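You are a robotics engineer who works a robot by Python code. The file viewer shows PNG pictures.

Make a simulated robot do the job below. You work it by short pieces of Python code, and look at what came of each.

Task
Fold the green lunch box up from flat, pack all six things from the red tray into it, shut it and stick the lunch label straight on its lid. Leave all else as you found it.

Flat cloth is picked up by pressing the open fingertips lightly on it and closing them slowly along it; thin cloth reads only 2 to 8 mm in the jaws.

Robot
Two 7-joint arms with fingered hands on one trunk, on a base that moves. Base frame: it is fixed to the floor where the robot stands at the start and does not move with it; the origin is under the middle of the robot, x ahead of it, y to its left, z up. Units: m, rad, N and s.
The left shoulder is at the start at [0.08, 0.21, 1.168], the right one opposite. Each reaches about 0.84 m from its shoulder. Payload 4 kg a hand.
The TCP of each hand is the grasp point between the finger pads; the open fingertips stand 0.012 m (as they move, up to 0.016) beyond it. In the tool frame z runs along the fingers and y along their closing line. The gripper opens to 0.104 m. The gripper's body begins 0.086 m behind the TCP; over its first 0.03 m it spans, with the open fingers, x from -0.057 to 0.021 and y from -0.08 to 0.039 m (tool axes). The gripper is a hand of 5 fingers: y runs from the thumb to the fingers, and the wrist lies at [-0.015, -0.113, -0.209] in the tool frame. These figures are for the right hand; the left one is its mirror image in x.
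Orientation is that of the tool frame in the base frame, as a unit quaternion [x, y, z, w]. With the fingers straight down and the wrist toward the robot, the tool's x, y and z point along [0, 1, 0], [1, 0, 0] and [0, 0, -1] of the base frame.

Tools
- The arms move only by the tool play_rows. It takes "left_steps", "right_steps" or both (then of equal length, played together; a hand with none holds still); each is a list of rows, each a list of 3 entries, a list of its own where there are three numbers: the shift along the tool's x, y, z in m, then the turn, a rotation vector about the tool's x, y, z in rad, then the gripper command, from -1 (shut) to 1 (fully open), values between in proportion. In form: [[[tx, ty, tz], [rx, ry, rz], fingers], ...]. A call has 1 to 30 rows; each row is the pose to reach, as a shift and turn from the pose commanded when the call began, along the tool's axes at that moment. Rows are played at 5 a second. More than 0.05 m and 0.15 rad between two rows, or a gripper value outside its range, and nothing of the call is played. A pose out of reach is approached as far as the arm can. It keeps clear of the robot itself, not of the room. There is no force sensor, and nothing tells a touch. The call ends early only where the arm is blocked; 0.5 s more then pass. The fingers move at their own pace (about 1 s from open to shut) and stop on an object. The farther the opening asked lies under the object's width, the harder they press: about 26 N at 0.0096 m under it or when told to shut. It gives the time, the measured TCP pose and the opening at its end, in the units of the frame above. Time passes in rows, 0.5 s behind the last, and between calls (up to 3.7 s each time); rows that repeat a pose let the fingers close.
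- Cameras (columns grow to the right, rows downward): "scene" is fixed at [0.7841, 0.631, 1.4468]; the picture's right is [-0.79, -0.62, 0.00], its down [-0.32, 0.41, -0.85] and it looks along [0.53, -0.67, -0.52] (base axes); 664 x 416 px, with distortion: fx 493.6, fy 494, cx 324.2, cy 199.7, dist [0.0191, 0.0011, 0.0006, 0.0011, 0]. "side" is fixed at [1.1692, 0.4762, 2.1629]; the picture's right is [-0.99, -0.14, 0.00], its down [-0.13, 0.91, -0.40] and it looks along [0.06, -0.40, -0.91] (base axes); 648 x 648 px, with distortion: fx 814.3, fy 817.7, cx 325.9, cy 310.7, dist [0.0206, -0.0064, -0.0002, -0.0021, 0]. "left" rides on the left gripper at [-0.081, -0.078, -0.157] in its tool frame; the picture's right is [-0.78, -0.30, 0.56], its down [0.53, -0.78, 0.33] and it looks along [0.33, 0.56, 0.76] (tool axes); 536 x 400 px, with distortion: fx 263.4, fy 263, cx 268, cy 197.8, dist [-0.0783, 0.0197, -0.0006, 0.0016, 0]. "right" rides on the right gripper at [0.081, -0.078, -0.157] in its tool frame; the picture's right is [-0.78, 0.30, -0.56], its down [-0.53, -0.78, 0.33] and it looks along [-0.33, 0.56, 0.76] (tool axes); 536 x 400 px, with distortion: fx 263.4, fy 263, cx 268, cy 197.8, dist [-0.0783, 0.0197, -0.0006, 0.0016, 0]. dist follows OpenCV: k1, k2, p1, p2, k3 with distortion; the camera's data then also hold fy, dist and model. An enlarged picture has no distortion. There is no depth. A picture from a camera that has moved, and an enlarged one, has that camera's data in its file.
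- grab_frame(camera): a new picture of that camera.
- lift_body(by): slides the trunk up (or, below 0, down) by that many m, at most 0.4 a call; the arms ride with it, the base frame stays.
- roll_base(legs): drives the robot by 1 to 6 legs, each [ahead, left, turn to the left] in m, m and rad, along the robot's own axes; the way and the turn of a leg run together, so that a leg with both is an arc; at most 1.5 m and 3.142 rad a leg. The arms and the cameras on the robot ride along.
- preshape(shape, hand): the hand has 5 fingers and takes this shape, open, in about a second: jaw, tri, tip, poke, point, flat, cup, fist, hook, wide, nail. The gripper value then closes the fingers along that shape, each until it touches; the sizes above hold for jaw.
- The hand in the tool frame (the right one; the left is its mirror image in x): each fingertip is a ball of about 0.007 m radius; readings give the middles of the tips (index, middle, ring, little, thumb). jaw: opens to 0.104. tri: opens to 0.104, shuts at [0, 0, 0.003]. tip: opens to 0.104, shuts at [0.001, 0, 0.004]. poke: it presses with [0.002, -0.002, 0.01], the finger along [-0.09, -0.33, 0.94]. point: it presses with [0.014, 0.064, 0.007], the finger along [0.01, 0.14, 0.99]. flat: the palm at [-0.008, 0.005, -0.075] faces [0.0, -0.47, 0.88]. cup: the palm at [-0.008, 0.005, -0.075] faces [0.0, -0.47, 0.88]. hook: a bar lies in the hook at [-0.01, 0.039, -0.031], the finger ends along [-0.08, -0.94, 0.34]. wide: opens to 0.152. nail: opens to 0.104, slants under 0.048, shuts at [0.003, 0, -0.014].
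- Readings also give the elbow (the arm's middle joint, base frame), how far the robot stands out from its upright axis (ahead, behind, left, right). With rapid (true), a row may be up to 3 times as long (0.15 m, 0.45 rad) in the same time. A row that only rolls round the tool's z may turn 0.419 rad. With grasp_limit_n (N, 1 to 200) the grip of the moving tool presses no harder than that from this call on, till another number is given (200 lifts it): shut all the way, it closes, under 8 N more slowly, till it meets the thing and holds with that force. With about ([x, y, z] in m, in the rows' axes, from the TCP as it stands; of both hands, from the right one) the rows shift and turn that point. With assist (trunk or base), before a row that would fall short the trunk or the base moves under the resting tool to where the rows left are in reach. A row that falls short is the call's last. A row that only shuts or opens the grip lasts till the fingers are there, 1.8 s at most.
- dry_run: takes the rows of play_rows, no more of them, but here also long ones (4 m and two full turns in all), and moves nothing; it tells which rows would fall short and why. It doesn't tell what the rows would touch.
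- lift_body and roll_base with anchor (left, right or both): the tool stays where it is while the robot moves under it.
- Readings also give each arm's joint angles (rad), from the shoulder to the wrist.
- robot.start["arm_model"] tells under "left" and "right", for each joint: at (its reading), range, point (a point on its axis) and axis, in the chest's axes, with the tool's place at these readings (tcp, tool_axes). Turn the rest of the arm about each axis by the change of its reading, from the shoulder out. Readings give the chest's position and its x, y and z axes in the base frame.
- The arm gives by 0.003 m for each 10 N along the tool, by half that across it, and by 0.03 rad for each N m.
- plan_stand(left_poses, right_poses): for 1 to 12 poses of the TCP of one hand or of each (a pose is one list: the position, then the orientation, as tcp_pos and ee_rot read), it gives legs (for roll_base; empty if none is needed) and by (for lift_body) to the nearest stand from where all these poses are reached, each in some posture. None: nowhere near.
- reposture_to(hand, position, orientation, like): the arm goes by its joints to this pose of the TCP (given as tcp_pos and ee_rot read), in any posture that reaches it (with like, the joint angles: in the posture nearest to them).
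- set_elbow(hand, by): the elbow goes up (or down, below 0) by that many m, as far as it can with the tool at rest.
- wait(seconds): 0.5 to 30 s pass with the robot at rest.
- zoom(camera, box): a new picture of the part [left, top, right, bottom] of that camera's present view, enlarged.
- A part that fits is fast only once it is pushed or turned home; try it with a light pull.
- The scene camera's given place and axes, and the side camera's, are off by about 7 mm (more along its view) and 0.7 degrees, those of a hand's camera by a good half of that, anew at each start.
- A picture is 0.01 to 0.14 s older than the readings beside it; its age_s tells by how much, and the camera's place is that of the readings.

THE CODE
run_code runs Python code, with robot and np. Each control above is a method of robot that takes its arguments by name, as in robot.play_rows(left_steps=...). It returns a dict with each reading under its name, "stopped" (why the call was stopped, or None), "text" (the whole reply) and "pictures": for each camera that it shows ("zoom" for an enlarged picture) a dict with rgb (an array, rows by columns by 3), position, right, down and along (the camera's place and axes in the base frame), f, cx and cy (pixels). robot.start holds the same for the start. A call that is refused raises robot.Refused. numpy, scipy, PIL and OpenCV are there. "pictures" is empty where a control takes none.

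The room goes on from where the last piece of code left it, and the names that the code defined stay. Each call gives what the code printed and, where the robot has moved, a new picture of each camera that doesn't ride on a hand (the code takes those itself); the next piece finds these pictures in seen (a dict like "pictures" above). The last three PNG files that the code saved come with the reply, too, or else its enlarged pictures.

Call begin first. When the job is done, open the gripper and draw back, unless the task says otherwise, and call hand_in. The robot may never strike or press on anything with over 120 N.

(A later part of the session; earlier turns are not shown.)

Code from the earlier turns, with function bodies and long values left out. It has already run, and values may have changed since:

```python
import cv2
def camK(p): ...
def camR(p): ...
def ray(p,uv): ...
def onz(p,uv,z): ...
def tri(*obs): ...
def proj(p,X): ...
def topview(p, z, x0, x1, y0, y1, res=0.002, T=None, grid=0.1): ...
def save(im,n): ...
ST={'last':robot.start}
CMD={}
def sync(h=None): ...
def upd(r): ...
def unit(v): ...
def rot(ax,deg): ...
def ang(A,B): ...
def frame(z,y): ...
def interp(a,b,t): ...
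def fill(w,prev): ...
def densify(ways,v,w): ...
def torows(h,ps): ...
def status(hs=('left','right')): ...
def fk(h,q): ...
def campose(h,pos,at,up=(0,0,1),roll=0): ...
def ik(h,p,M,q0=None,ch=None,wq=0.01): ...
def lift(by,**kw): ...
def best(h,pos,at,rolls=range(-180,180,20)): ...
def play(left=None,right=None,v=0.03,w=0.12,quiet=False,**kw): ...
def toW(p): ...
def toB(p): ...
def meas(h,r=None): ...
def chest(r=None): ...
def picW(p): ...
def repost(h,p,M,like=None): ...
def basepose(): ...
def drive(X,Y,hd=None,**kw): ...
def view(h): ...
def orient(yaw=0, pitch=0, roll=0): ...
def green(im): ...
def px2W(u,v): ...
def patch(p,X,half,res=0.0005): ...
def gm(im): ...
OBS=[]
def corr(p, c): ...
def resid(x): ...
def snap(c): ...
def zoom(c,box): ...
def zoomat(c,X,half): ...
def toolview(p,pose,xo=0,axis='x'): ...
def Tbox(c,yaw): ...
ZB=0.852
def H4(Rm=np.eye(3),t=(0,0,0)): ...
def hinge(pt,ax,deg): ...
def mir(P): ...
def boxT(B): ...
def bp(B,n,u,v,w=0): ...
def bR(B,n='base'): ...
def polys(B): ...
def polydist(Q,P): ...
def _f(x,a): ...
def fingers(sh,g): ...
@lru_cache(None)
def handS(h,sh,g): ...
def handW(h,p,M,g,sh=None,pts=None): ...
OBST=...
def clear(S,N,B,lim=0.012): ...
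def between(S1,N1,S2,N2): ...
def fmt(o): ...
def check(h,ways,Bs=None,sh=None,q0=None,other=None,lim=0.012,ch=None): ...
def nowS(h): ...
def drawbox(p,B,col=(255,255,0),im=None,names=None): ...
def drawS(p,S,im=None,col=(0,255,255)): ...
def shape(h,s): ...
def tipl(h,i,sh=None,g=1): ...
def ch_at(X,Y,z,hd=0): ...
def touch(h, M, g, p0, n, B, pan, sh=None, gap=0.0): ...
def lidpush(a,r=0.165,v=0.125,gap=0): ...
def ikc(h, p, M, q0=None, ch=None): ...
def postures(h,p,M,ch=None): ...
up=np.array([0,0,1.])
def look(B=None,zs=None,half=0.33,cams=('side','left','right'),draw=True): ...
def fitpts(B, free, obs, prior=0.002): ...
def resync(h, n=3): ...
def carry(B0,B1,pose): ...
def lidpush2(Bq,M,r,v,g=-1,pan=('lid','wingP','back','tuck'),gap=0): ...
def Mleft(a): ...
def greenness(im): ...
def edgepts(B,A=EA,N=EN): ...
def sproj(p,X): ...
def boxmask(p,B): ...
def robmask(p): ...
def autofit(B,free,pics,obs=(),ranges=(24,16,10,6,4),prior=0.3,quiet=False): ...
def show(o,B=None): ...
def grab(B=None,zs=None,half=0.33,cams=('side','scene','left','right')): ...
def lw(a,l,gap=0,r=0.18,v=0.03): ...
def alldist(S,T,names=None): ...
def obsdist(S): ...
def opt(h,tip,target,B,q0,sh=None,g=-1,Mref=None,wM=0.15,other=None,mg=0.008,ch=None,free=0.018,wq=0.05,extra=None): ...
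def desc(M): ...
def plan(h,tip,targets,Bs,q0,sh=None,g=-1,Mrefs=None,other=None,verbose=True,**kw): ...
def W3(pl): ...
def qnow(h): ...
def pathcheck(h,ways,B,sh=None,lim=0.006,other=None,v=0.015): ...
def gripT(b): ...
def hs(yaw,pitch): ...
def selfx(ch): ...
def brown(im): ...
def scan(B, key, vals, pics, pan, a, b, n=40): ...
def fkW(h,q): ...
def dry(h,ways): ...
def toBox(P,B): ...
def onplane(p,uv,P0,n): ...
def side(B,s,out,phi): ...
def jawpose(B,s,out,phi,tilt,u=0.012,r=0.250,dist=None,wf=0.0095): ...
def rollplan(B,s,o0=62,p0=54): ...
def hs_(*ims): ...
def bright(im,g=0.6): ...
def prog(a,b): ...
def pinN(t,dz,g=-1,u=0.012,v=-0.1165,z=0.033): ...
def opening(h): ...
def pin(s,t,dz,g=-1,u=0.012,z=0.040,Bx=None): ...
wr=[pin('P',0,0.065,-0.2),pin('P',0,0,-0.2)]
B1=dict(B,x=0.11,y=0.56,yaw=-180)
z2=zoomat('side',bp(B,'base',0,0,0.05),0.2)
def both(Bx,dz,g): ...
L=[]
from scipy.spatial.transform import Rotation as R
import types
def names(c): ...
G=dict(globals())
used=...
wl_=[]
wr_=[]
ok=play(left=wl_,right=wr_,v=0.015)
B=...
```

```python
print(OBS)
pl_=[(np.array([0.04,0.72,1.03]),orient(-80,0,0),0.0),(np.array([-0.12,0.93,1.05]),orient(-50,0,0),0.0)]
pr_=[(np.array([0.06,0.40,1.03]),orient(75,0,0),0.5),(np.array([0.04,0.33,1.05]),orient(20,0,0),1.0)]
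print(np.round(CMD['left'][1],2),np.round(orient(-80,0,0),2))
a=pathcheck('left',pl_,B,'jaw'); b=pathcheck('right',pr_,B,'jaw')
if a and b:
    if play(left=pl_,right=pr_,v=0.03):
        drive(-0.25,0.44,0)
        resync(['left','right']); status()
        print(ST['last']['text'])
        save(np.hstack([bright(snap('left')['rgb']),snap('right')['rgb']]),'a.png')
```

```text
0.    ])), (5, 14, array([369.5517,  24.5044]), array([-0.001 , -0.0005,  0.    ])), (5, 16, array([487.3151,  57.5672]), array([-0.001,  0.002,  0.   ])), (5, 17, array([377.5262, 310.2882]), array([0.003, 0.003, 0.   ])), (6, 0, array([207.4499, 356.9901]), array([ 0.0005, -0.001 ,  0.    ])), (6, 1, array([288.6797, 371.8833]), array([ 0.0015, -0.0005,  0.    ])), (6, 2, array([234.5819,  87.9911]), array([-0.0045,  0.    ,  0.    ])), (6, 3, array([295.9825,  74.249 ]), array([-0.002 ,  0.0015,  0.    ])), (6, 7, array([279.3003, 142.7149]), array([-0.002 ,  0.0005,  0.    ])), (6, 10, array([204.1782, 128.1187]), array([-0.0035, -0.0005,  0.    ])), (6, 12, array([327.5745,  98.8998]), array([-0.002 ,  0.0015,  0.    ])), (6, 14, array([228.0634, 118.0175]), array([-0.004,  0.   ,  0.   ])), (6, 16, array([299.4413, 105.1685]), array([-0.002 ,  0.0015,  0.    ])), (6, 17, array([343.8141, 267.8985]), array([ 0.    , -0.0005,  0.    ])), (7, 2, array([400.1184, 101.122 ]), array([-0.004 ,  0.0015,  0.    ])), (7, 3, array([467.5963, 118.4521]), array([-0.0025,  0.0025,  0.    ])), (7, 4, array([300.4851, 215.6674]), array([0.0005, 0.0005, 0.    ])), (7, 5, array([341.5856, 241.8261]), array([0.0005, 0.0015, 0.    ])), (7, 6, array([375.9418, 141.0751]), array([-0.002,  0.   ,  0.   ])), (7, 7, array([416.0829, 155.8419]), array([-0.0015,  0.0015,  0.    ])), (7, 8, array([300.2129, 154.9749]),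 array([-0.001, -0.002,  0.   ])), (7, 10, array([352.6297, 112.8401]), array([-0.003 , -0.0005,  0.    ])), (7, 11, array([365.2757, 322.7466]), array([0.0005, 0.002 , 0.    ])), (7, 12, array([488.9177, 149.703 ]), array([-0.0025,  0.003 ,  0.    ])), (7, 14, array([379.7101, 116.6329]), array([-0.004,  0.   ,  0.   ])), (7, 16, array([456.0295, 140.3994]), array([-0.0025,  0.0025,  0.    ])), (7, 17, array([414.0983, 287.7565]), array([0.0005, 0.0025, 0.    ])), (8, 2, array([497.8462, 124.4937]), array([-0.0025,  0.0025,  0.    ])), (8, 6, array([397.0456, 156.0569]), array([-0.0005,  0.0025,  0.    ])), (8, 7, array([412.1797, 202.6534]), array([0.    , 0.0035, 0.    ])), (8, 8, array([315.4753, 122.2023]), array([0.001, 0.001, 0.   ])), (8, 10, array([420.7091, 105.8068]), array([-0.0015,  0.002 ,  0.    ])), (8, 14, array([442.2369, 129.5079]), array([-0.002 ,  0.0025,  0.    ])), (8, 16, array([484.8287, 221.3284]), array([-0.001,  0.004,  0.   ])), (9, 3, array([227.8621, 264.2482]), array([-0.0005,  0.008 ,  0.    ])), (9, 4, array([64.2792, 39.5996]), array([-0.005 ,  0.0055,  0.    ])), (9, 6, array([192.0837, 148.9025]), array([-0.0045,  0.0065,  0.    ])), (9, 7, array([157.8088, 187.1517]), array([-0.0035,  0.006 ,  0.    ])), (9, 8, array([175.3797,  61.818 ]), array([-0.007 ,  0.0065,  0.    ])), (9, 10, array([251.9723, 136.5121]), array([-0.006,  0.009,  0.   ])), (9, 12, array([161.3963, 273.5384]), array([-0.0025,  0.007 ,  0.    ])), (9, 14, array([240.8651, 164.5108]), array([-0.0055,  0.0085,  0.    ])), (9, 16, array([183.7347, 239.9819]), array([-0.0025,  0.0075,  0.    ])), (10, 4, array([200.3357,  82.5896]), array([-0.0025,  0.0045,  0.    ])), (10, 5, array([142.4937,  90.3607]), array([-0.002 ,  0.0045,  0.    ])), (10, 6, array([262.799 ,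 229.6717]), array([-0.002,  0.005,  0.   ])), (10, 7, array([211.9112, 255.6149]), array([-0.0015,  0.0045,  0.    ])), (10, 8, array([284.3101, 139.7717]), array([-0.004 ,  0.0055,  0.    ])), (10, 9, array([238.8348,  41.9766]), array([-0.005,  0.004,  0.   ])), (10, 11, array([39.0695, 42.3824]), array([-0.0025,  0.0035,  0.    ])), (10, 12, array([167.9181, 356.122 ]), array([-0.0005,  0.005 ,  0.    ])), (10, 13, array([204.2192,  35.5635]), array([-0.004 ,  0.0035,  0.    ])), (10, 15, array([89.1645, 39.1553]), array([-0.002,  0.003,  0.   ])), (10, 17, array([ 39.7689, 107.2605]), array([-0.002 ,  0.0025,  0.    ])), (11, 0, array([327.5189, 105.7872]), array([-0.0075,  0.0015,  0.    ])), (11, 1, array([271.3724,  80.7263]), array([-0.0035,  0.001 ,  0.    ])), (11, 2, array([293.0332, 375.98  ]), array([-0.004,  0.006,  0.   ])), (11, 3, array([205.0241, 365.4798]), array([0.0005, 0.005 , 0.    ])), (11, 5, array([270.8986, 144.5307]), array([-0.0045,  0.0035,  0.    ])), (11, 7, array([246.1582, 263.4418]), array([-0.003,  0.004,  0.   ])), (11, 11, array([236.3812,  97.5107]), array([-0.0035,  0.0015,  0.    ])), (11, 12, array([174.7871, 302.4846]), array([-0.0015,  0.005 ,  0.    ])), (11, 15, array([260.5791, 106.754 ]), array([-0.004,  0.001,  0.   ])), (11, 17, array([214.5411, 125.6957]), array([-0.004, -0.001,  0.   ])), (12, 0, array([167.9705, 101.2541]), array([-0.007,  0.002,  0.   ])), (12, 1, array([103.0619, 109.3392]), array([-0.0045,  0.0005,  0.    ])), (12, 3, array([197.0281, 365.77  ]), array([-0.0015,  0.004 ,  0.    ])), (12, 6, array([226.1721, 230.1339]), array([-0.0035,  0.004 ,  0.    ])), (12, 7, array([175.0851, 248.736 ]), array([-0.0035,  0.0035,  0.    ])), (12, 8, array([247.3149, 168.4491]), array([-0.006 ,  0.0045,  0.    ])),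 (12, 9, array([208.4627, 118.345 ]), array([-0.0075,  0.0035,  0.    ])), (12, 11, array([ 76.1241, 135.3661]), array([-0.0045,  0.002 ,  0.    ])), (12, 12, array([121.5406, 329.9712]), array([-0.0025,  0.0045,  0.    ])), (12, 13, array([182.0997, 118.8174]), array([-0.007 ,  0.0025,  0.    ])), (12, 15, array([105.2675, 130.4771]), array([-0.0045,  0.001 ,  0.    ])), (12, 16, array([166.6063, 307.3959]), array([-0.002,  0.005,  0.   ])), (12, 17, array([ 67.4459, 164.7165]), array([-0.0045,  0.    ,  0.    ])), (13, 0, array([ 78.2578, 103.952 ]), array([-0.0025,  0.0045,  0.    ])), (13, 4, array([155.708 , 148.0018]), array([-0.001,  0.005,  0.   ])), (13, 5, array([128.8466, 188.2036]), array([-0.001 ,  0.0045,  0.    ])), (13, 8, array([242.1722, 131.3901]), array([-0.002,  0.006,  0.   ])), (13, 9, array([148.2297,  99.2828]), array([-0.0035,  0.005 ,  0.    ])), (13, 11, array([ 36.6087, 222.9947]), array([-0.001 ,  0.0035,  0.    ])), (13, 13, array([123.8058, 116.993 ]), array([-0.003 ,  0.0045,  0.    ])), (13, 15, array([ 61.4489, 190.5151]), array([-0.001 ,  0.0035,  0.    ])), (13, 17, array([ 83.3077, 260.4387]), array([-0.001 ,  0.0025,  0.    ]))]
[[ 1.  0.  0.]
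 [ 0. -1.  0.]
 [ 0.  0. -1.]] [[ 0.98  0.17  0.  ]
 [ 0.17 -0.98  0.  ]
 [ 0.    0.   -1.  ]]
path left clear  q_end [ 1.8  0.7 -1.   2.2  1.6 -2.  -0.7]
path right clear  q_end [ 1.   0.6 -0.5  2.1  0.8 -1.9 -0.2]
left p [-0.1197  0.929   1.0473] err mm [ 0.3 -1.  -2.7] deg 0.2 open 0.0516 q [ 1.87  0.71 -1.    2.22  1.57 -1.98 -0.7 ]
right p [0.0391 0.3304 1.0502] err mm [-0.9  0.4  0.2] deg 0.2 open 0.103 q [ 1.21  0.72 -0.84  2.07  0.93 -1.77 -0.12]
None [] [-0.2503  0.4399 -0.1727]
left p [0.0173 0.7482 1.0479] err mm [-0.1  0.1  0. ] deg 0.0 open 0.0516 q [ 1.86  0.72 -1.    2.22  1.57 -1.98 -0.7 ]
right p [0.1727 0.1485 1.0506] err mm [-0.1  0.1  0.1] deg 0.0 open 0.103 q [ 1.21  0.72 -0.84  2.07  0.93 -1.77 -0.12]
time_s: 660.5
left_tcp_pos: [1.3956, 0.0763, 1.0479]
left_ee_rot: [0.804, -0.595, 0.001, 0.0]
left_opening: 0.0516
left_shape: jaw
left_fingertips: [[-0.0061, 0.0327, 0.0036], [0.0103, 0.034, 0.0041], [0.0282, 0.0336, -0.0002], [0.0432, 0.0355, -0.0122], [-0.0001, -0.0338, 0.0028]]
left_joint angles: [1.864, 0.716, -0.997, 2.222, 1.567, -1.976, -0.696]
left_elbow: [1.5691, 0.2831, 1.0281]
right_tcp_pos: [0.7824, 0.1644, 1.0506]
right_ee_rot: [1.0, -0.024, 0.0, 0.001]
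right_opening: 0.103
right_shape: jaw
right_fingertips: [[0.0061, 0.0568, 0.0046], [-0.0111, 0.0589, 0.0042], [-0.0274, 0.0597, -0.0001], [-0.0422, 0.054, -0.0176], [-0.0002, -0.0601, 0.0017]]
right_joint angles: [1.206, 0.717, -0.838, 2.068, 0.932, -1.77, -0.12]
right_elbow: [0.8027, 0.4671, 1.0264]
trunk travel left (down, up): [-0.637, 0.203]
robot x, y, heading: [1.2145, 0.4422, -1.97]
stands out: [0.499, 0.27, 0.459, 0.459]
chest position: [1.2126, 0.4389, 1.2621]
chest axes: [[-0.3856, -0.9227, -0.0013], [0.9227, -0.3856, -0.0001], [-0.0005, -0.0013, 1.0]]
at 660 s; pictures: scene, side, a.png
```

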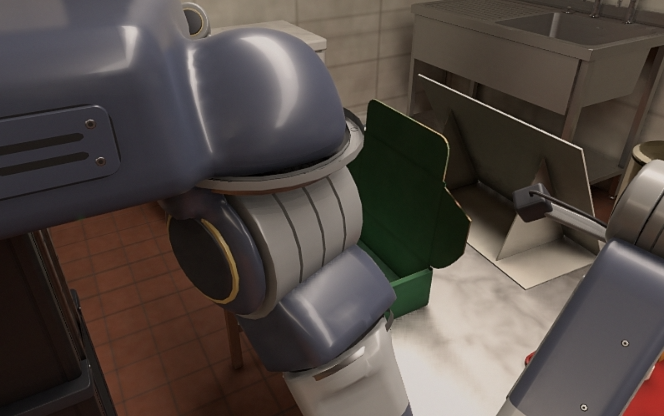

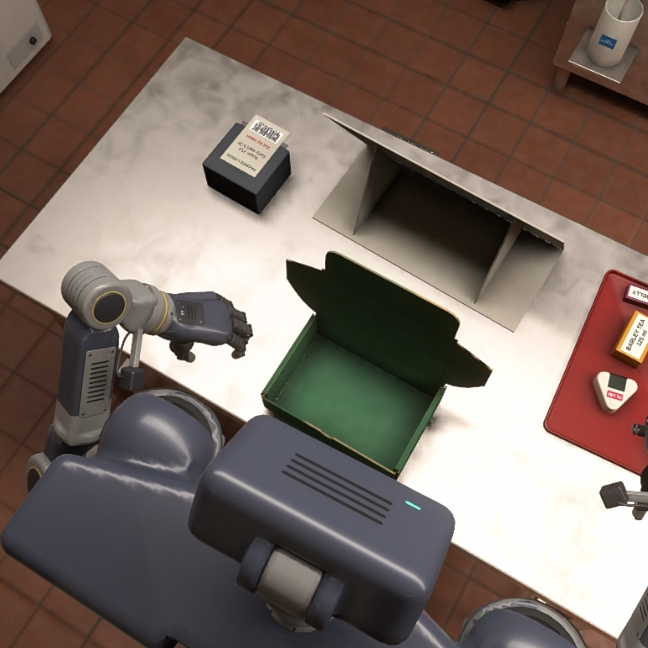

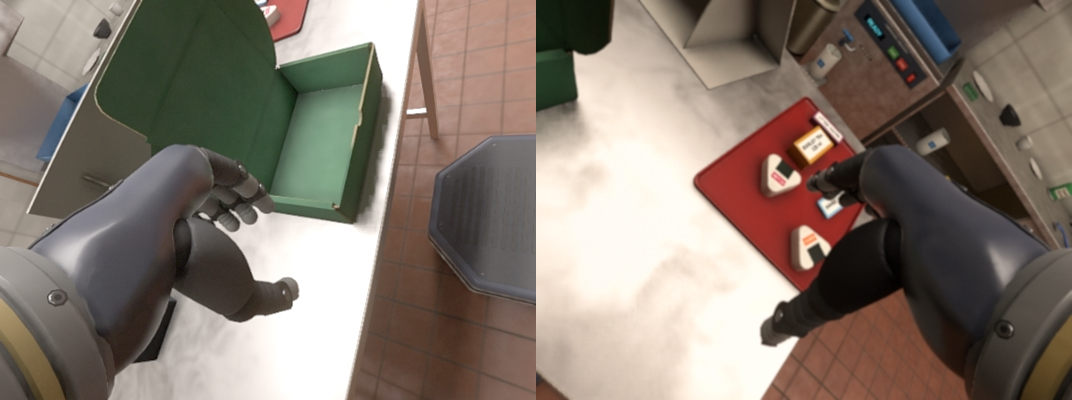

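```python
views=[(np.array([0.30,-0.04,1.02]),orient(25,0,0),-1),(np.array([0.46,-0.03,1.0]),orient(30,0,0),-1),(np.array([0.50,0.12,1.0]),orient(20,0,0),-1)]
q=qnow('right')
for w in views:
    q,e,a,pts=ik('right',w[0],w[1],q); print(np.round(q,2),round(e,4))
if pathcheck('right',views,B,'jaw'):
    TV=[]
    for w in views:
        if not play(right=[w],v=0.03): break
        robot.wait(seconds=0.5)
        TV.append(snap('right'))
    for i,p_ in enumerate(TV): save(p_['rgb'],'abc'[i]+'.png')
```

```text
[ 1.05  1.08 -0.68  1.05  1.11 -1.49 -0.79] 0.0
[ 0.56  1.45 -0.59  0.05  1.18 -1.13 -1.19] 0.0153
[ 0.34  1.4  -0.69  0.2   1.06 -1.03 -0.68] 0.0
path right clear miss 0.013 q_end [ 0.3  1.4 -0.7  0.2  1.1 -1.  -0.7]
at 660 s; pictures: none, as the robot has not moved
```

```python
p,M,g=CMD['left']
play(left=[(p+np.array([-0.08,0.06,0.02]),M,g)],v=0.03)
drive(-0.16,0.385,0); resync(['left','right']); status()
q=qnow('right')
for w in views:
    q,e,a,pts=ik('right',w[0],w[1],q); print(np.round(q,2),round(e,4))
if pathcheck('right',views,B,'jaw'):
    TV=[]
    for w in views:
        if not play(right=[w],v=0.03): break
        robot.wait(seconds=0.5)
        TV.append(snap('right'))
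    for i,p_ in enumerate(TV): save(p_['rgb'],'abc'[i]+'.png')
```

```text
STOPPED: None ['left hand out of reach, approached as far as the arm can: row 1 (row 1: joint 1, 6 at its end (1 is at the shoulder); short by 0.018 m and 0.0 rad)']
left p [0.0113 0.7532 1.0518] err mm [0. 0. 0.] deg 0.0 open 0.0516 q [ 1.87  0.71 -0.96  2.22  1.58 -2.01 -0.71]
right p [0.1726 0.1485 1.0506] err mm [-0.2  0.1  0.1] deg 0.1 open 0.103 q [ 1.2   0.72 -0.84  2.07  0.93 -1.77 -0.12]
None [] [-0.1556  0.3833  0.4003]
left p [0.1024 0.699  1.0495] err mm [-0.2  0.1  0. ] deg 0.0 open 0.0516 q [ 1.87  0.71 -0.96  2.22  1.58 -2.01 -0.71]
right p [0.2637 0.0939 1.0498] err mm [-0.2  0.   0.1] deg 0.0 open 0.103 q [ 1.2   0.72 -0.84  2.07  0.93 -1.77 -0.12]
[ 1.27  0.84 -0.74  1.57  1.08 -1.65 -0.62] 0.0
[ 0.82  1.13 -0.71  0.86  1.12 -1.37 -0.8 ] 0.0
[ 0.6   1.05 -0.78  1.09  0.85 -1.26 -0.23] 0.0
path right clear  q_end [ 0.6  1.1 -0.8  1.1  0.9 -1.2 -0.2]
right p [ 0.3011 -0.0402  1.0207] err mm [ 1.1 -0.2  0.7] deg 0.3 open 0.0383 q [ 1.28  0.84 -0.75  1.58  1.09 -1.65 -0.61]
right p [ 0.457  -0.0285  1.0013] err mm [-3.   1.5  1.3] deg 0.1 open 0.0 q [ 0.84  1.12 -0.72  0.9   1.12 -1.37 -0.79]
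right p [0.4999 0.1214 1.0008] err mm [-0.1  1.4  0.8] deg 0.2 open 0.0 q [ 0.62  1.06 -0.82  1.12  0.86 -1.26 -0.2 ]
at 671 s; pictures: scene, side, a.png, b.png, c.png
```

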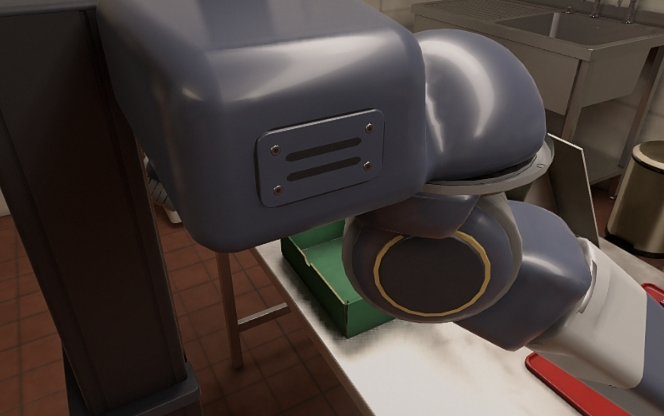

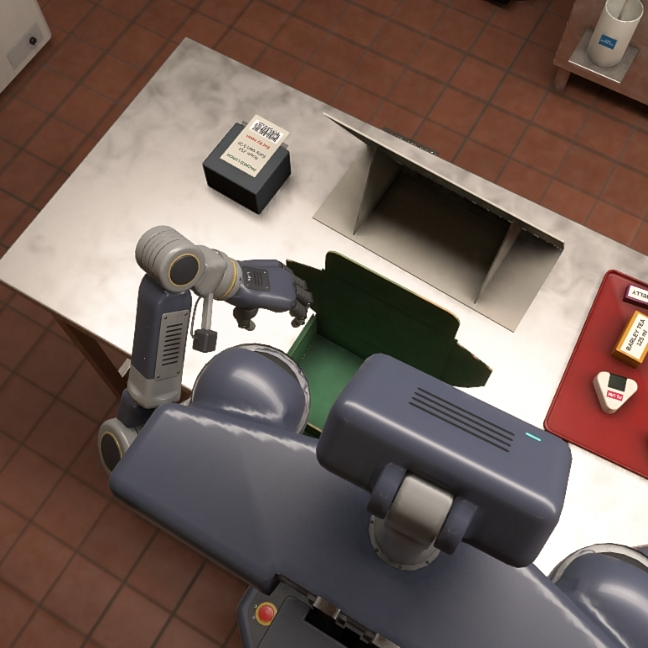

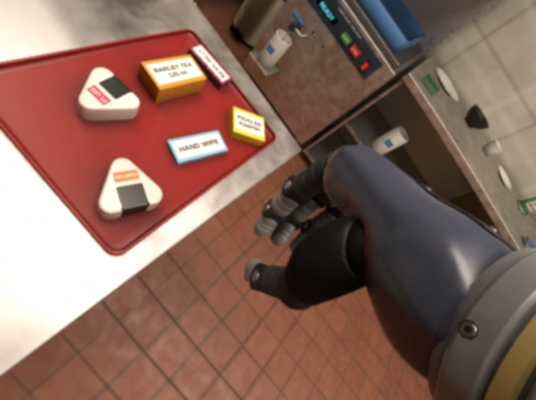

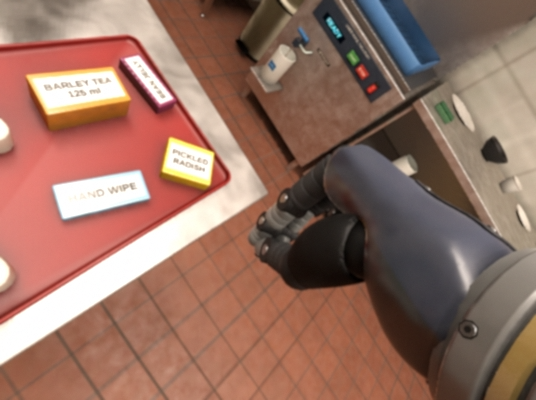

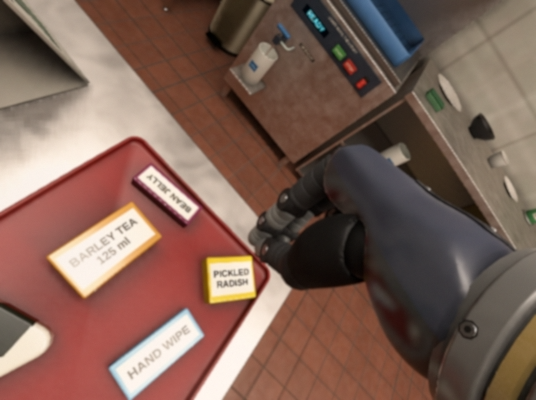

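```python
CR={'tea':[[(139,63),(189,54),(207,79),(157,92)],[(26,75),(114,65),(130,98),(45,114)],[(47,257),(131,202),(160,236),(85,297)]],
'jelly':[[(189,49),(199,45),(230,78),(219,85)],[(120,60),(137,54),(176,99),(158,106)],[(133,180),(152,165),(201,208),(186,222)]],
'radish':[[(232,106),(264,115),(265,142),(231,133)],[(169,137),(214,152),(209,186),(161,173)],[(208,257),(252,255),(255,294),(209,300)]],
'wipe':[[(167,140),(218,129),(228,149),(176,162)],[(52,185),(140,170),(150,197),(62,218)],[(109,367),(187,308),(204,333),(129,399)]]}
IT={}
for k,v_ in CR.items():
    P_=[]
    for j in range(4):
        t=tri(*[(TV[i],v_[i][j]) for i in range(3)])
        P_.append(t[0] if isinstance(t,tuple) else t)
        if j==0: print(t)
    P_=np.array(P_); c=P_.mean(0); e1=(P_[1]-P_[0]+P_[2]-P_[3])/2; e2=(P_[3]-P_[0]+P_[2]-P_[1])/2
    IT[k]=dict(c=c,e1=e1,e2=e2)
    print(k,np.round(c,4),'e1',round(np.linalg.norm(e1),4),round(np.degrees(np.arctan2(e1[1],e1[0])),1),'e2',round(np.linalg.norm(e2),4),round(np.degrees(np.arctan2(e2[1],e2[0])),1),np.round(P_[:,2],4))
play(right=[(np.array([0.36,0.02,1.0]),orient(20,0,0),-1)],v=0.03); robot.wait(seconds=0.5); TV.append(snap('right'))
play(right=[(np.array([0.33,0.12,1.0]),orient(0,0,0),-1)],v=0.03); robot.wait(seconds=0.5); TV.append(snap('right'))
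save(TV[3]['rgb'],'a.png'); save(TV[4]['rgb'],'b.png')
```

```text
(array([0.4043, 0.2237, 0.8825]), [0.0015, 0.0005, 0.0013])
tea [0.4454 0.1999 0.8834] e1 0.0839 -1.9 e2 0.0453 -91.9 [0.8825 0.886  0.8853 0.88  ]
(array([0.5099, 0.2425, 0.8693]), [0.0011, 0.0008, 0.0003])
jelly [0.5302 0.2082 0.8685] e1 0.0254 6.0 e2 0.0744 -78.7 [0.8693 0.8706 0.8711 0.8632]
(array([0.5133, 0.1247, 0.8701]), [0.002, 0.0012, 0.0022])
radish [0.5204 0.0867 0.8683] e1 0.0592 -41.8 e2 0.0481 -127.7 [0.8701 0.8756 0.8661 0.8615]
(array([0.3798, 0.1174, 0.863 ]), [0.001, 0.0008, 0.0008])
wipe [0.4175 0.0925 0.8632] e1 0.0845 -11.6 e2 0.0336 -100.6 [0.863  0.8655 0.8626 0.8615]
right p [0.3591 0.019  1.0005] err mm [-0.9 -1.   0.5] deg 0.3 open 0.0 q [ 1.12  0.83 -0.83  1.57  0.94 -1.49 -0.38]
right p [0.3301 0.119  0.9996] err mm [ 0.1 -1.  -0.4] deg 0.3 open 0.0 q [ 0.99  0.64 -0.95  1.94  0.48 -1.61  0.24]
at 675 s; pictures: scene, side, a.png, b.png
```

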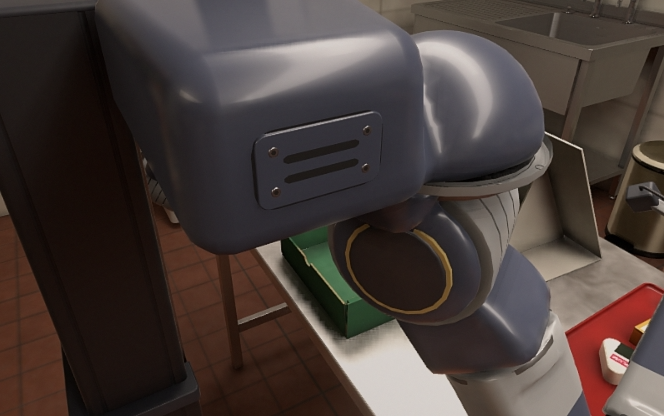

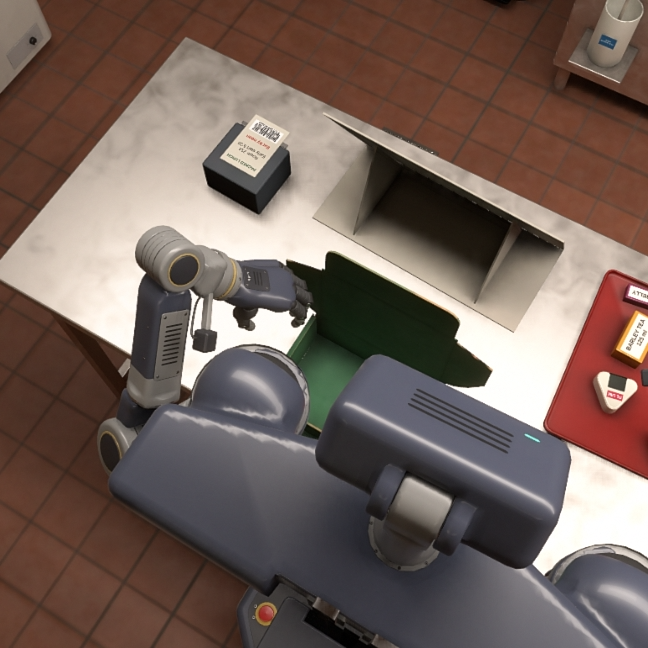

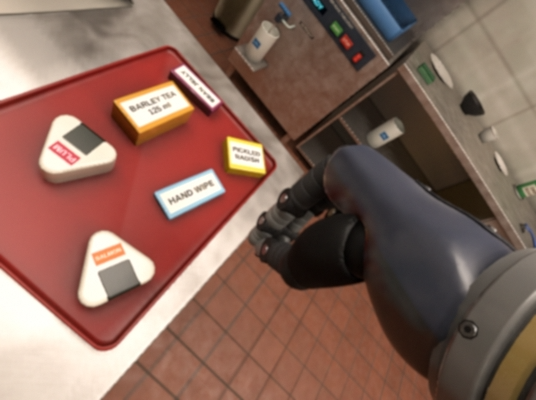

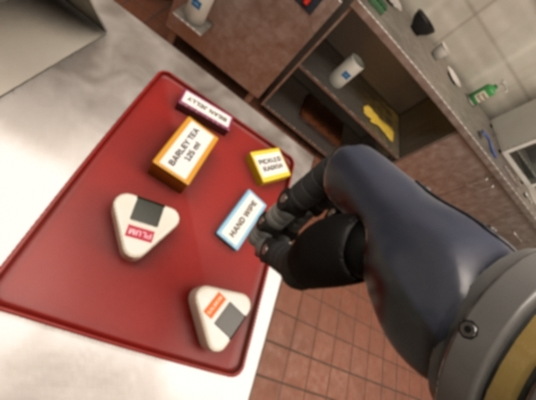

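```python
def rect(p,c,z,half,res=0.0005):
    n=int(2*half/res); a=(np.arange(n)+0.5)*res-half
    Xg,Yg=np.meshgrid(c[0]-a,c[1]-a,indexing='ij')   # up=+X, left=+Y
    uv=proj(p,np.c_[Xg.ravel(),Yg.ravel(),np.full(n*n,z)]).reshape(n,n,2).astype(np.float32)
    return cv2.remap(np.ascontiguousarray(p['rgb']),uv[...,0],uv[...,1],cv2.INTER_CUBIC)
def ncc(a,b):
    a=a.astype(float).mean(2); b=b.astype(float).mean(2); a=a-cv2.GaussianBlur(a,(0,0),8); b=b-cv2.GaussianBlur(b,(0,0),8)
    return (a*b).sum()/np.sqrt((a*a).sum()*(b*b).sum()+1e-9)
def sweep(pics,c,half,z0=0.852,z1=0.9):
    zs=np.arange(z0,z1,0.001); sc=[]
    for z in zs:
        ims=[rect(p,c,z,half,0.001/2) for p in pics]
        sc.append(np.mean([ncc(ims[i],ims[j]) for i in range(len(ims)) for j in range(i)]))
    return zs[int(np.argmax(sc))],max(sc)
cen={'tea':(0.445,0.2),'jelly':(0.530,0.208),'radish':(0.52,0.087),'wipe':(0.4175,0.0925),'plum':(0.33,0.19),'salmon':(0.29,0.07)}
vs={'tea':[0,1,2,3,4],'jelly':[0,1,2,3,4],'radish':[0,1,2,3,4],'wipe':[0,1,2,3],'plum':[0,3,4],'salmon':[0,3,4]}
ZT={}
for k in cen:
    ZT[k],s=sweep([TV[i] for i in vs[k]],cen[k],0.02); print(k,round(ZT[k],4),round(s,2))
def gridim(im,c,half,res=0.0005/1.5):
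    im=im.copy(); n=im.shape[0]; r=2*half/n
    for ax in (0,1):
        for t in np.arange(np.ceil((c[ax]-half)*50)/50,c[ax]+half,0.02):
            k=int((c[ax]+half-t)/r)
            if ax==0: cv2.line(im,(0,k),(n,k),(0,255,255),1); cv2.putText(im,'%.2f'%t,(2,k-2),0,0.35,(0,255,255),1)
            else: cv2.line(im,(k,0),(k,n),(0,255,255),1); cv2.putText(im,'%.2f'%t,(k+2,10),0,0.35,(0,255,255),1)
    return im
bestv={'tea':2,'jelly':2,'radish':2,'wipe':1,'plum':4,'salmon':3}
ims=[gridim(rect(TV[bestv[k]],cen[k],ZT[k],0.06,0.0003),cen[k],0.06) for k in cen]
save(np.vstack([np.hstack(ims[:3]),np.hstack(ims[3:])]),'a.png')
save(gridim(rect(TV[3],(0.39,0.15),0.86,0.2,0.0005),(0.39,0.15),0.2),'b.png')
```

```text
tea 0.886 0.79
jelly 0.872 0.86
radish 0.872 0.78
wipe 0.863 0.79
plum 0.883 0.92
salmon 0.884 0.9
at 675 s; pictures: a.png, b.png
```

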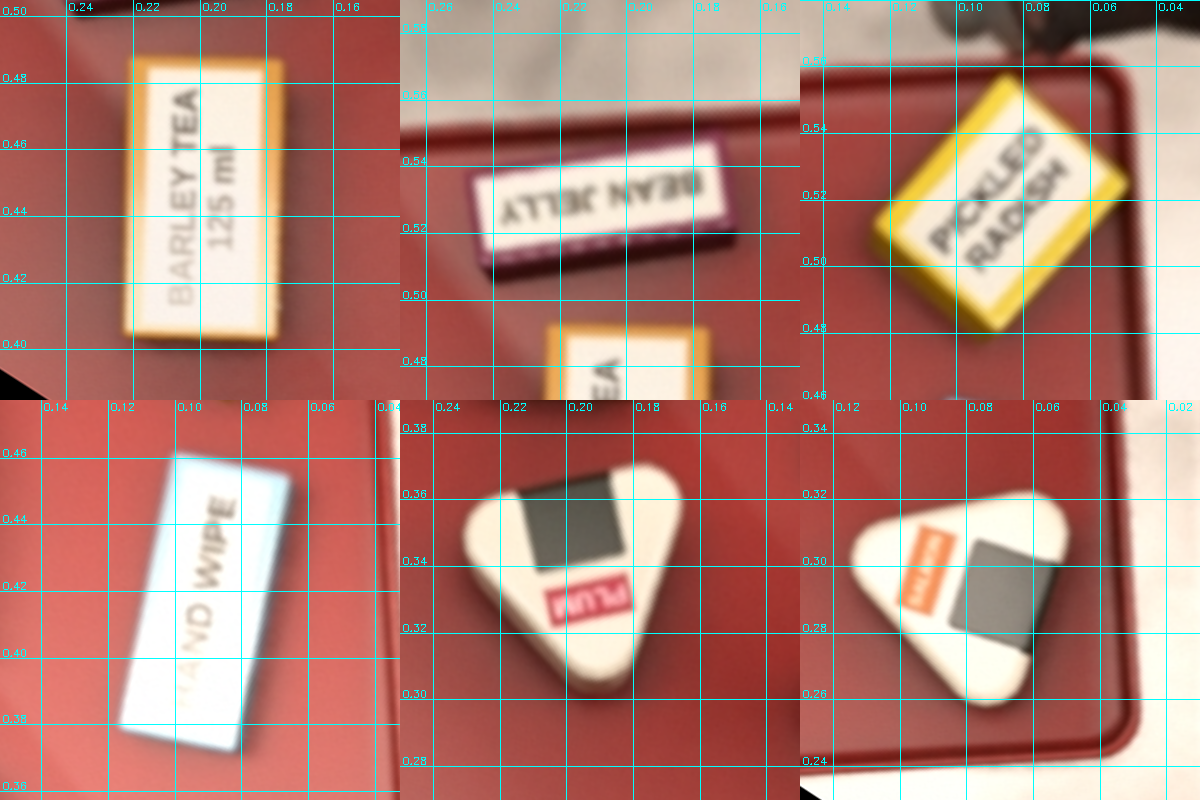

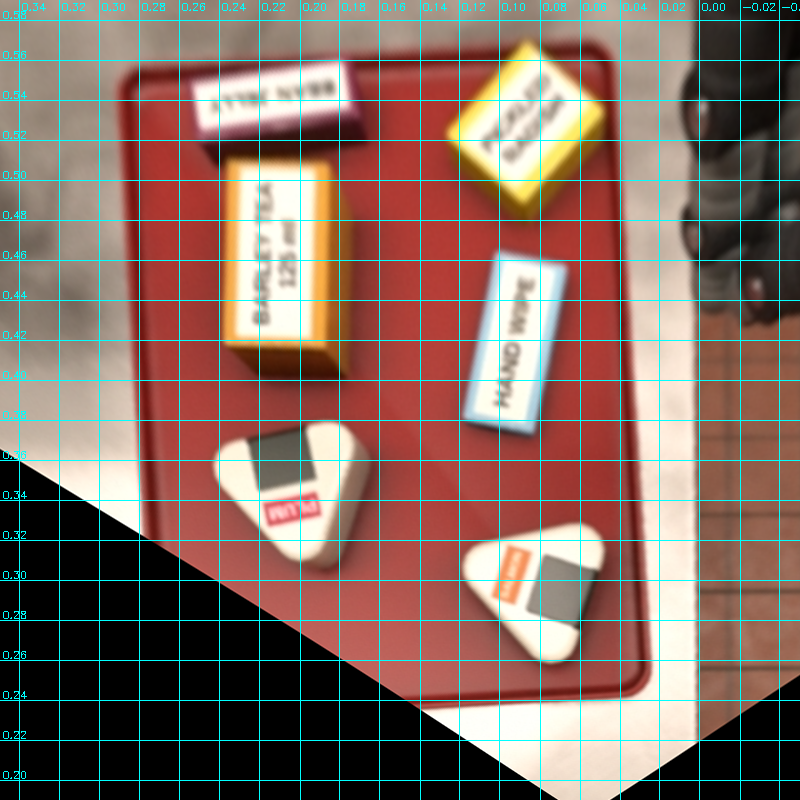

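```python
for g in (-0.3,0.3):
    S,N=handW('right',np.zeros(3),np.eye(3),g,'jaw',None)
    print(g,S.shape)
    for n in dict.fromkeys(N):
        idx=[i for i,m in enumerate(N) if m==n]
        print(' ',n,len(idx),np.round(S[idx[0]]*1000).astype(int),np.round(S[idx[-1]]*1000).astype(int))
print(OBST)
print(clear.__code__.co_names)
```

```text
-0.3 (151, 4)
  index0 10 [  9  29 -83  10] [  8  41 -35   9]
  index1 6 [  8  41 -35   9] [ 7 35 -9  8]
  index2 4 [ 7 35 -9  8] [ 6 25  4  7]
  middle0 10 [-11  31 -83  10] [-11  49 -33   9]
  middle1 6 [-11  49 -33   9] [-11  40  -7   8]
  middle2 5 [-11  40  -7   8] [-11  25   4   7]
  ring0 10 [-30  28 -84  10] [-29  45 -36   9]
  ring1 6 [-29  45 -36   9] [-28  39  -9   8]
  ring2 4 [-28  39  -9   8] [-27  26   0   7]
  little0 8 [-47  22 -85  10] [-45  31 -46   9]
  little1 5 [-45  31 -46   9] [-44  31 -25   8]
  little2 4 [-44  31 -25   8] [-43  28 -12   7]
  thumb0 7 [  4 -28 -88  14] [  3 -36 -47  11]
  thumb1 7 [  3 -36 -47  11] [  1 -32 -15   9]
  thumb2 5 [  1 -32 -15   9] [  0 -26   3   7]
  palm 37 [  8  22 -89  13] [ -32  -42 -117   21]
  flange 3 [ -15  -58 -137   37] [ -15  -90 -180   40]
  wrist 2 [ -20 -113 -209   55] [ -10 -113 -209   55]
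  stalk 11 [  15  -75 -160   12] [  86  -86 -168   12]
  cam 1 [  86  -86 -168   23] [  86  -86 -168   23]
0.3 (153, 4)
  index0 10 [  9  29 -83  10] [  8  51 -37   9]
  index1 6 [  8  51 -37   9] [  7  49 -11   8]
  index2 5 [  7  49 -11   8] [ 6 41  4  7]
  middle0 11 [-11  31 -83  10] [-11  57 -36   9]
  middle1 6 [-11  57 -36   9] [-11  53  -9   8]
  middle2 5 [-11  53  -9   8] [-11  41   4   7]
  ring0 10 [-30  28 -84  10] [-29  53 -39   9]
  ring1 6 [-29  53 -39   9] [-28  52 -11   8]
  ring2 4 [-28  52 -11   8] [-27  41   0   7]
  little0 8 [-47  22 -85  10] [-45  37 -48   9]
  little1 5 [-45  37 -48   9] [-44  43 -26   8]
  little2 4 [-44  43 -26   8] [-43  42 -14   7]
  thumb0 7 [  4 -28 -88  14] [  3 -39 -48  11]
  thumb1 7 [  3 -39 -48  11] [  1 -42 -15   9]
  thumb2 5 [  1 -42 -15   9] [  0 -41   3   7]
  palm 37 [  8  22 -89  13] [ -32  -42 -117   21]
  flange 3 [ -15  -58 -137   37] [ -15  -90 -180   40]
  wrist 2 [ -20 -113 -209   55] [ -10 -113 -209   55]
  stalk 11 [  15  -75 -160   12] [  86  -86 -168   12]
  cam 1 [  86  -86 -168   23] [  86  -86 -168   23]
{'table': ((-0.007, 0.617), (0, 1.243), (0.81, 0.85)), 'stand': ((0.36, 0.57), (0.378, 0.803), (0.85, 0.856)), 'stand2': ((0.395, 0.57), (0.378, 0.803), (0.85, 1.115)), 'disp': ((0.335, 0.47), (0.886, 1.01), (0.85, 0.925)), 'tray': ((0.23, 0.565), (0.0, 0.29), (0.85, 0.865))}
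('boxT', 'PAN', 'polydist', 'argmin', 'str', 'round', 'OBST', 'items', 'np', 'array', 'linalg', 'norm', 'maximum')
at 675 s; pictures: none, as the robot has not moved
```

```python
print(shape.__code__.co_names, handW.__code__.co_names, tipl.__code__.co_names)
for s in ('tri','tip'):
    shape('right',s)
    p,M,g=CMD['right']
    for g in (1,0.3,-0.3):
        play(right=[(p,M,g)],quiet=True); r=upd(robot.wait(seconds=0.5))
        print(s,g,r['right_opening'],np.round(np.array(r['right_fingertips'])*1000).astype(int).tolist())
    save(snap('right')['rgb'],'a.png' if s=='tri' else 'b.png')
```

```text
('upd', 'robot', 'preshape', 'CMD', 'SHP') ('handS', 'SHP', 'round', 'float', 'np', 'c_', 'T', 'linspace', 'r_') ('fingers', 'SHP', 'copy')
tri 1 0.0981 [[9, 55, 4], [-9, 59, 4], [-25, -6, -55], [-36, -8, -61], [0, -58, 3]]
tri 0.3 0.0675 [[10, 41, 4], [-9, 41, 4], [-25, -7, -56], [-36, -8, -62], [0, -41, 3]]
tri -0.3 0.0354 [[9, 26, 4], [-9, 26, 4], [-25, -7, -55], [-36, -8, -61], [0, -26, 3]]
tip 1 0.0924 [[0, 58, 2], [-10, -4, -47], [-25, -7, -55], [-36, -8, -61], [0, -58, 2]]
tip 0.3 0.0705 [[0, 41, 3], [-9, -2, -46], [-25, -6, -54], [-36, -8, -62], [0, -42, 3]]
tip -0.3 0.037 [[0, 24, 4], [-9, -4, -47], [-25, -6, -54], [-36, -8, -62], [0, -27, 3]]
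at 687 s; pictures: scene, side, a.png, b.png
```

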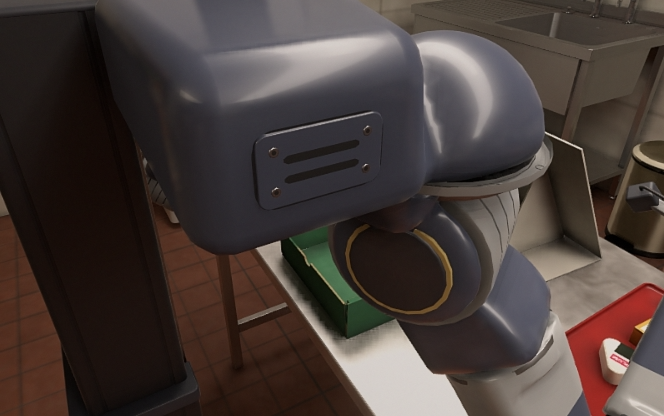

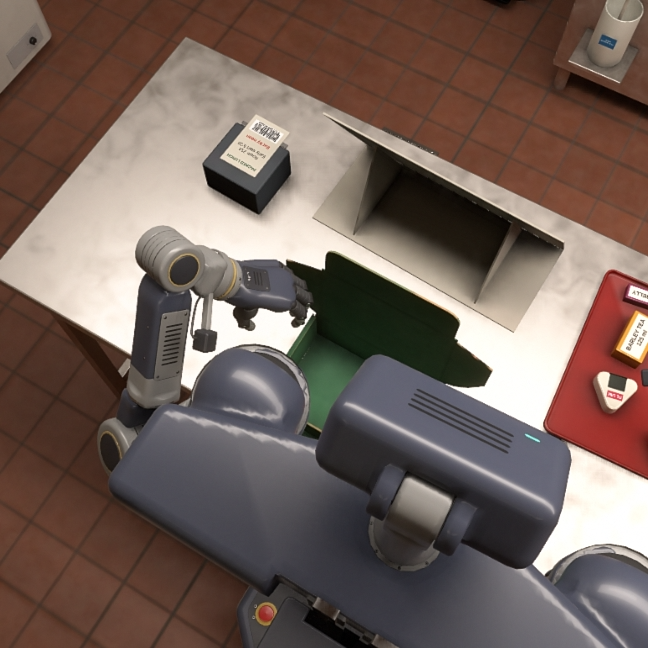

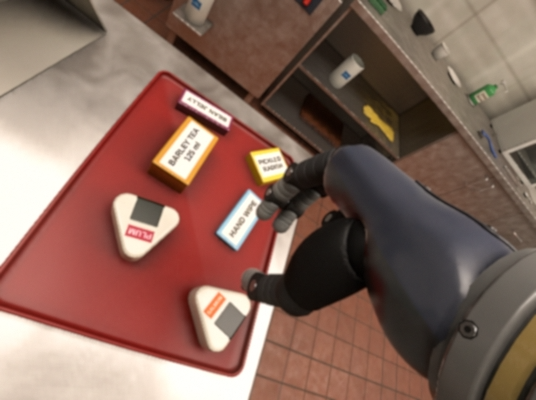

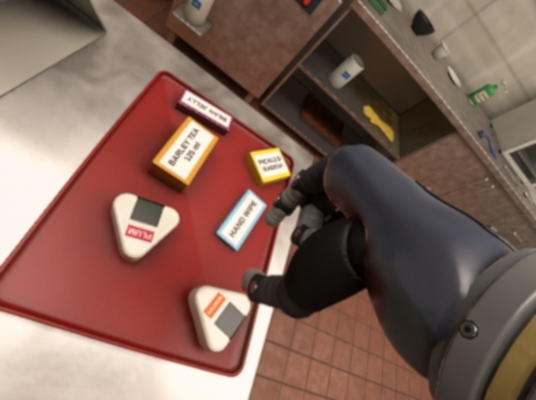

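```python
shape('right','tri')
try:
    S,N=handW('right',np.zeros(3),np.eye(3),0.3,'tri',None)
    for n in dict.fromkeys(N):
        idx=[i for i,m in enumerate(N) if m==n]
        if n[:4] in ('inde','midd','ring','litt'): print(' ',n,np.round(S[idx[0]]*1000).astype(int),np.round(S[idx[-1]]*1000).astype(int))
except Exception as e: print('err',repr(e))
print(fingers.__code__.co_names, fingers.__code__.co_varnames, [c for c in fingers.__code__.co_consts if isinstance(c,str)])
print(handS, getattr(handS,'__wrapped__',None))
print([ (j['range']) for j in robot.start['arm_model']['left']['joints']] if 'joints' in robot.start['arm_model']['left'] else robot.start['arm_model']['left'].keys())
print([ (j['range']) for j in robot.start['arm_model']['right']['joints']] if 'joints' in robot.start['arm_model']['right'] else '')
print(np.round(orient(90,0,30),2))
```

```text
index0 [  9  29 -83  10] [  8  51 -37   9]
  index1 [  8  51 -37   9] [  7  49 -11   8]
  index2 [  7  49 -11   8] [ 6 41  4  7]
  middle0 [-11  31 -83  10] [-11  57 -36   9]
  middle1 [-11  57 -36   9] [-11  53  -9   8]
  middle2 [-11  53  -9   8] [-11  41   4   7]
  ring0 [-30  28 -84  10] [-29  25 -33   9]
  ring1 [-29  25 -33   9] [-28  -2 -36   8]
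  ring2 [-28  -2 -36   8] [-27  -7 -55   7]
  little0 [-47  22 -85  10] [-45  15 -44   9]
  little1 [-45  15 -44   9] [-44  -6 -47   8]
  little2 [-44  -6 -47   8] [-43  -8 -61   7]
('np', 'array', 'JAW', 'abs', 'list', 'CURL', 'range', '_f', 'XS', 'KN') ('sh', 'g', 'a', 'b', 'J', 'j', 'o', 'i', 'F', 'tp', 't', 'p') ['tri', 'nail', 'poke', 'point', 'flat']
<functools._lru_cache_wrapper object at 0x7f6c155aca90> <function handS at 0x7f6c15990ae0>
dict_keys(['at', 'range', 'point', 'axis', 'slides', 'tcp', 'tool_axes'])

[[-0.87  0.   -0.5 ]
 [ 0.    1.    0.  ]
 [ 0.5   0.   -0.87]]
at 688 s; pictures: scene, side
```

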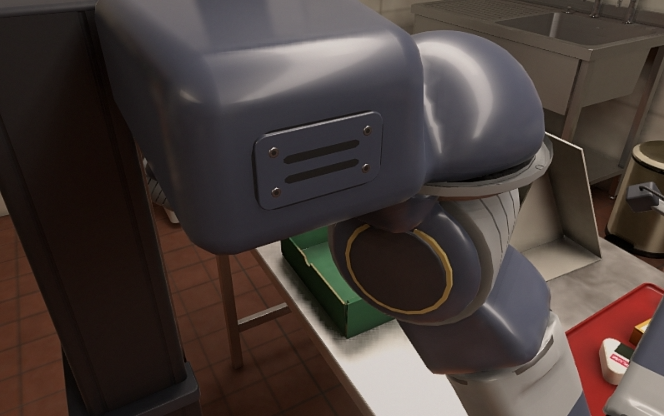

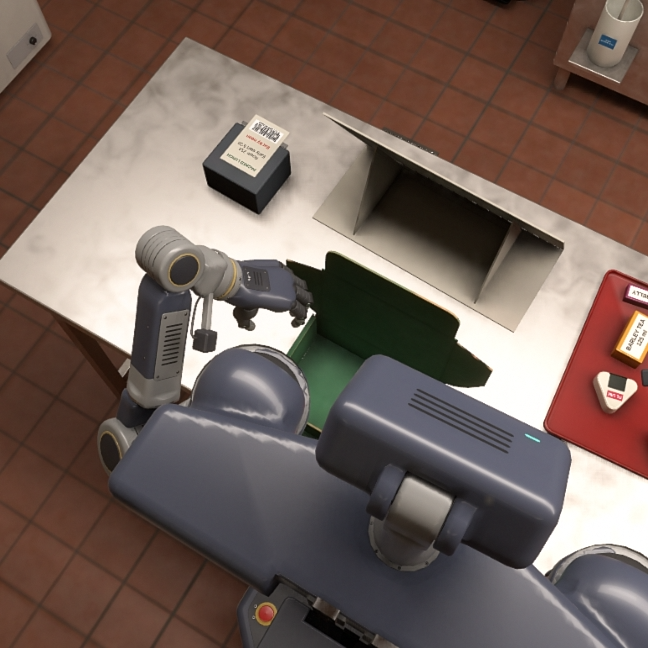

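```python
print(np.round(robot.start['arm_model']['left']['range'],2).tolist()); print(np.round(robot.start['arm_model']['right']['range'],2).tolist())
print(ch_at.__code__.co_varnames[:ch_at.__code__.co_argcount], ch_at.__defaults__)
ZTR=0.853
def gof(w): return float(np.clip(w/0.052-1,-1,1))
def dirv(a): return np.array([np.cos(np.radians(a)),np.sin(np.radians(a)),0])
# name: grasp centre xy, pick yaw, roll, width, tcp height above the thing's bottom, place (u,v), place yaw, bottom height in box
oc=lambda c: np.array(c)+0.0055*dirv(71.3)[:2]
JOB={'tea':dict(c=(0.4452,0.1993),yaw=88.5,roll=0,w=0.046,h=0.021,uv=(0.025,0.046),pyaw=0,z0=0),
'radish':dict(c=(0.5185,0.0863),yaw=48,roll=0,w=0.050,h=0.016,uv=(0.023,-0.045),pyaw=0,z0=0),
'plum':dict(c=oc((0.342,0.1955)),yaw=71.3,roll=-25,w=0.060,h=0.021,uv=(-0.039,0.047),pyaw=90,z0=0),
'salmon':dict(c=oc((0.2942,0.0793)),yaw=71.3,roll=-25,w=0.060,h=0.021,uv=(-0.039,-0.036),pyaw=90,z0=0),
'jelly':dict(c=(0.530,0.2075),yaw=98.2,roll=0,w=0.077,h=0.015,uv=(0.025,0.043),pyaw=90,z0=0.033),
'wipe':dict(c=(0.4168,0.091),yaw=78.8,roll=0,w=0.036,h=0.011,uv=(0.023,-0.047),pyaw=0,z0=0.019)}
def pickpose(j,dz=0,g=None): return (np.r_[j['c'],ZTR+j['h']+dz],orient(j['yaw'],0,j['roll']),gof(j['w']+0.014) if g is None else g)
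def placepose(j,dz=0,g=None): return (bp(B,'base',*j['uv'],0)*[1,1,0]+up*(ZB+j['z0']+j['h']+dz),orient(j['pyaw']+(B['yaw']+180),0,j['roll']),gof(j['w']+0.008) if g is None else g)
PICK=(-0.156,0.383); PLACE=(-0.38,0.62)
chP=ch_at(*PICK,0,1.262); chB=ch_at(*PLACE,0,1.262)
for k,j in JOB.items():
    for nm,w,ch in (('pick',pickpose(j),chP),('above',pickpose(j,0.1),chP),('place',placepose(j),chB),('over',placepose(j,0.11),chB)):
        q,e,a,pts=ik('right',w[0],w[1],qnow('right'),ch)
        S,N=handW('right',w[0],w[1],w[2],'tri',pts)
        print(k,nm,np.round(q,1),round(e,4),round(a,3),fmt(clear(S,N,B,0.008)))
```

```text
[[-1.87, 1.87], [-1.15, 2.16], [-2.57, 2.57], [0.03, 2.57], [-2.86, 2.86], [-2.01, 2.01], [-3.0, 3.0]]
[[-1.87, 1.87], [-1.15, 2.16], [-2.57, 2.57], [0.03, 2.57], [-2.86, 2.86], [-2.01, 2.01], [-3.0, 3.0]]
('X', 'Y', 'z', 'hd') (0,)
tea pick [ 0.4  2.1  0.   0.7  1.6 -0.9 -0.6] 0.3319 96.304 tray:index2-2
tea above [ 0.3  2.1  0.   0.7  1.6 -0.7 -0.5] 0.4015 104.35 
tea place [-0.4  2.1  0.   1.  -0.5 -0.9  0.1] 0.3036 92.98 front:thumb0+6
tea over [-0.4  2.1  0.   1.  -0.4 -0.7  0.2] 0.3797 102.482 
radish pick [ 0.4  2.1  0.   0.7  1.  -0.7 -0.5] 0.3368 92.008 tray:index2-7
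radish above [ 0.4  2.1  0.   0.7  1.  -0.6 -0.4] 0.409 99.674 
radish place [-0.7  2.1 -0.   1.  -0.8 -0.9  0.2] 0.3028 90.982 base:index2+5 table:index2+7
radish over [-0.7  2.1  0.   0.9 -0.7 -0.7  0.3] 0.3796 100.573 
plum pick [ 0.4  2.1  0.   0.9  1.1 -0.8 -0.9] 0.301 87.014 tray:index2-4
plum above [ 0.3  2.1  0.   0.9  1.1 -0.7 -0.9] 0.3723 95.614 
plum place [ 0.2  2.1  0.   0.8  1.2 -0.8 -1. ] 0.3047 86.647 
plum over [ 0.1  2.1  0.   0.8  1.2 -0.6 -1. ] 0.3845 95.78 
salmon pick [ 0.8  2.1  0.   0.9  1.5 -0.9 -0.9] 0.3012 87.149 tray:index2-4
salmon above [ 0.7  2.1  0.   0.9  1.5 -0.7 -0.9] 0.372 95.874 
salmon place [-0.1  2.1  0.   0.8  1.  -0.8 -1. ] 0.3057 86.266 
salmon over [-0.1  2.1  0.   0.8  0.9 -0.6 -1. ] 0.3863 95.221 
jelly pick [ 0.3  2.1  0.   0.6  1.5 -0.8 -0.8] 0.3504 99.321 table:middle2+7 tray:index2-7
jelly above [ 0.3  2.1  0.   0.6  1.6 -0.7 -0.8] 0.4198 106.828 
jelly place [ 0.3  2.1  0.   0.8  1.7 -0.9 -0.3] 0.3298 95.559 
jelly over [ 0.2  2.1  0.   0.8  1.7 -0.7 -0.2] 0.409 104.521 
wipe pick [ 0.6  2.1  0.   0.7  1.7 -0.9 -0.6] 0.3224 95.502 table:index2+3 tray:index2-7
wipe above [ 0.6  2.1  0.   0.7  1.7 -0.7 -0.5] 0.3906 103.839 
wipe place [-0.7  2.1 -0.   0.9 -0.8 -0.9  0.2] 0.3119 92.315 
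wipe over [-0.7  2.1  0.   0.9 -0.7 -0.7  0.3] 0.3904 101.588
at 688 s; pictures: none, as the robot has not moved
```

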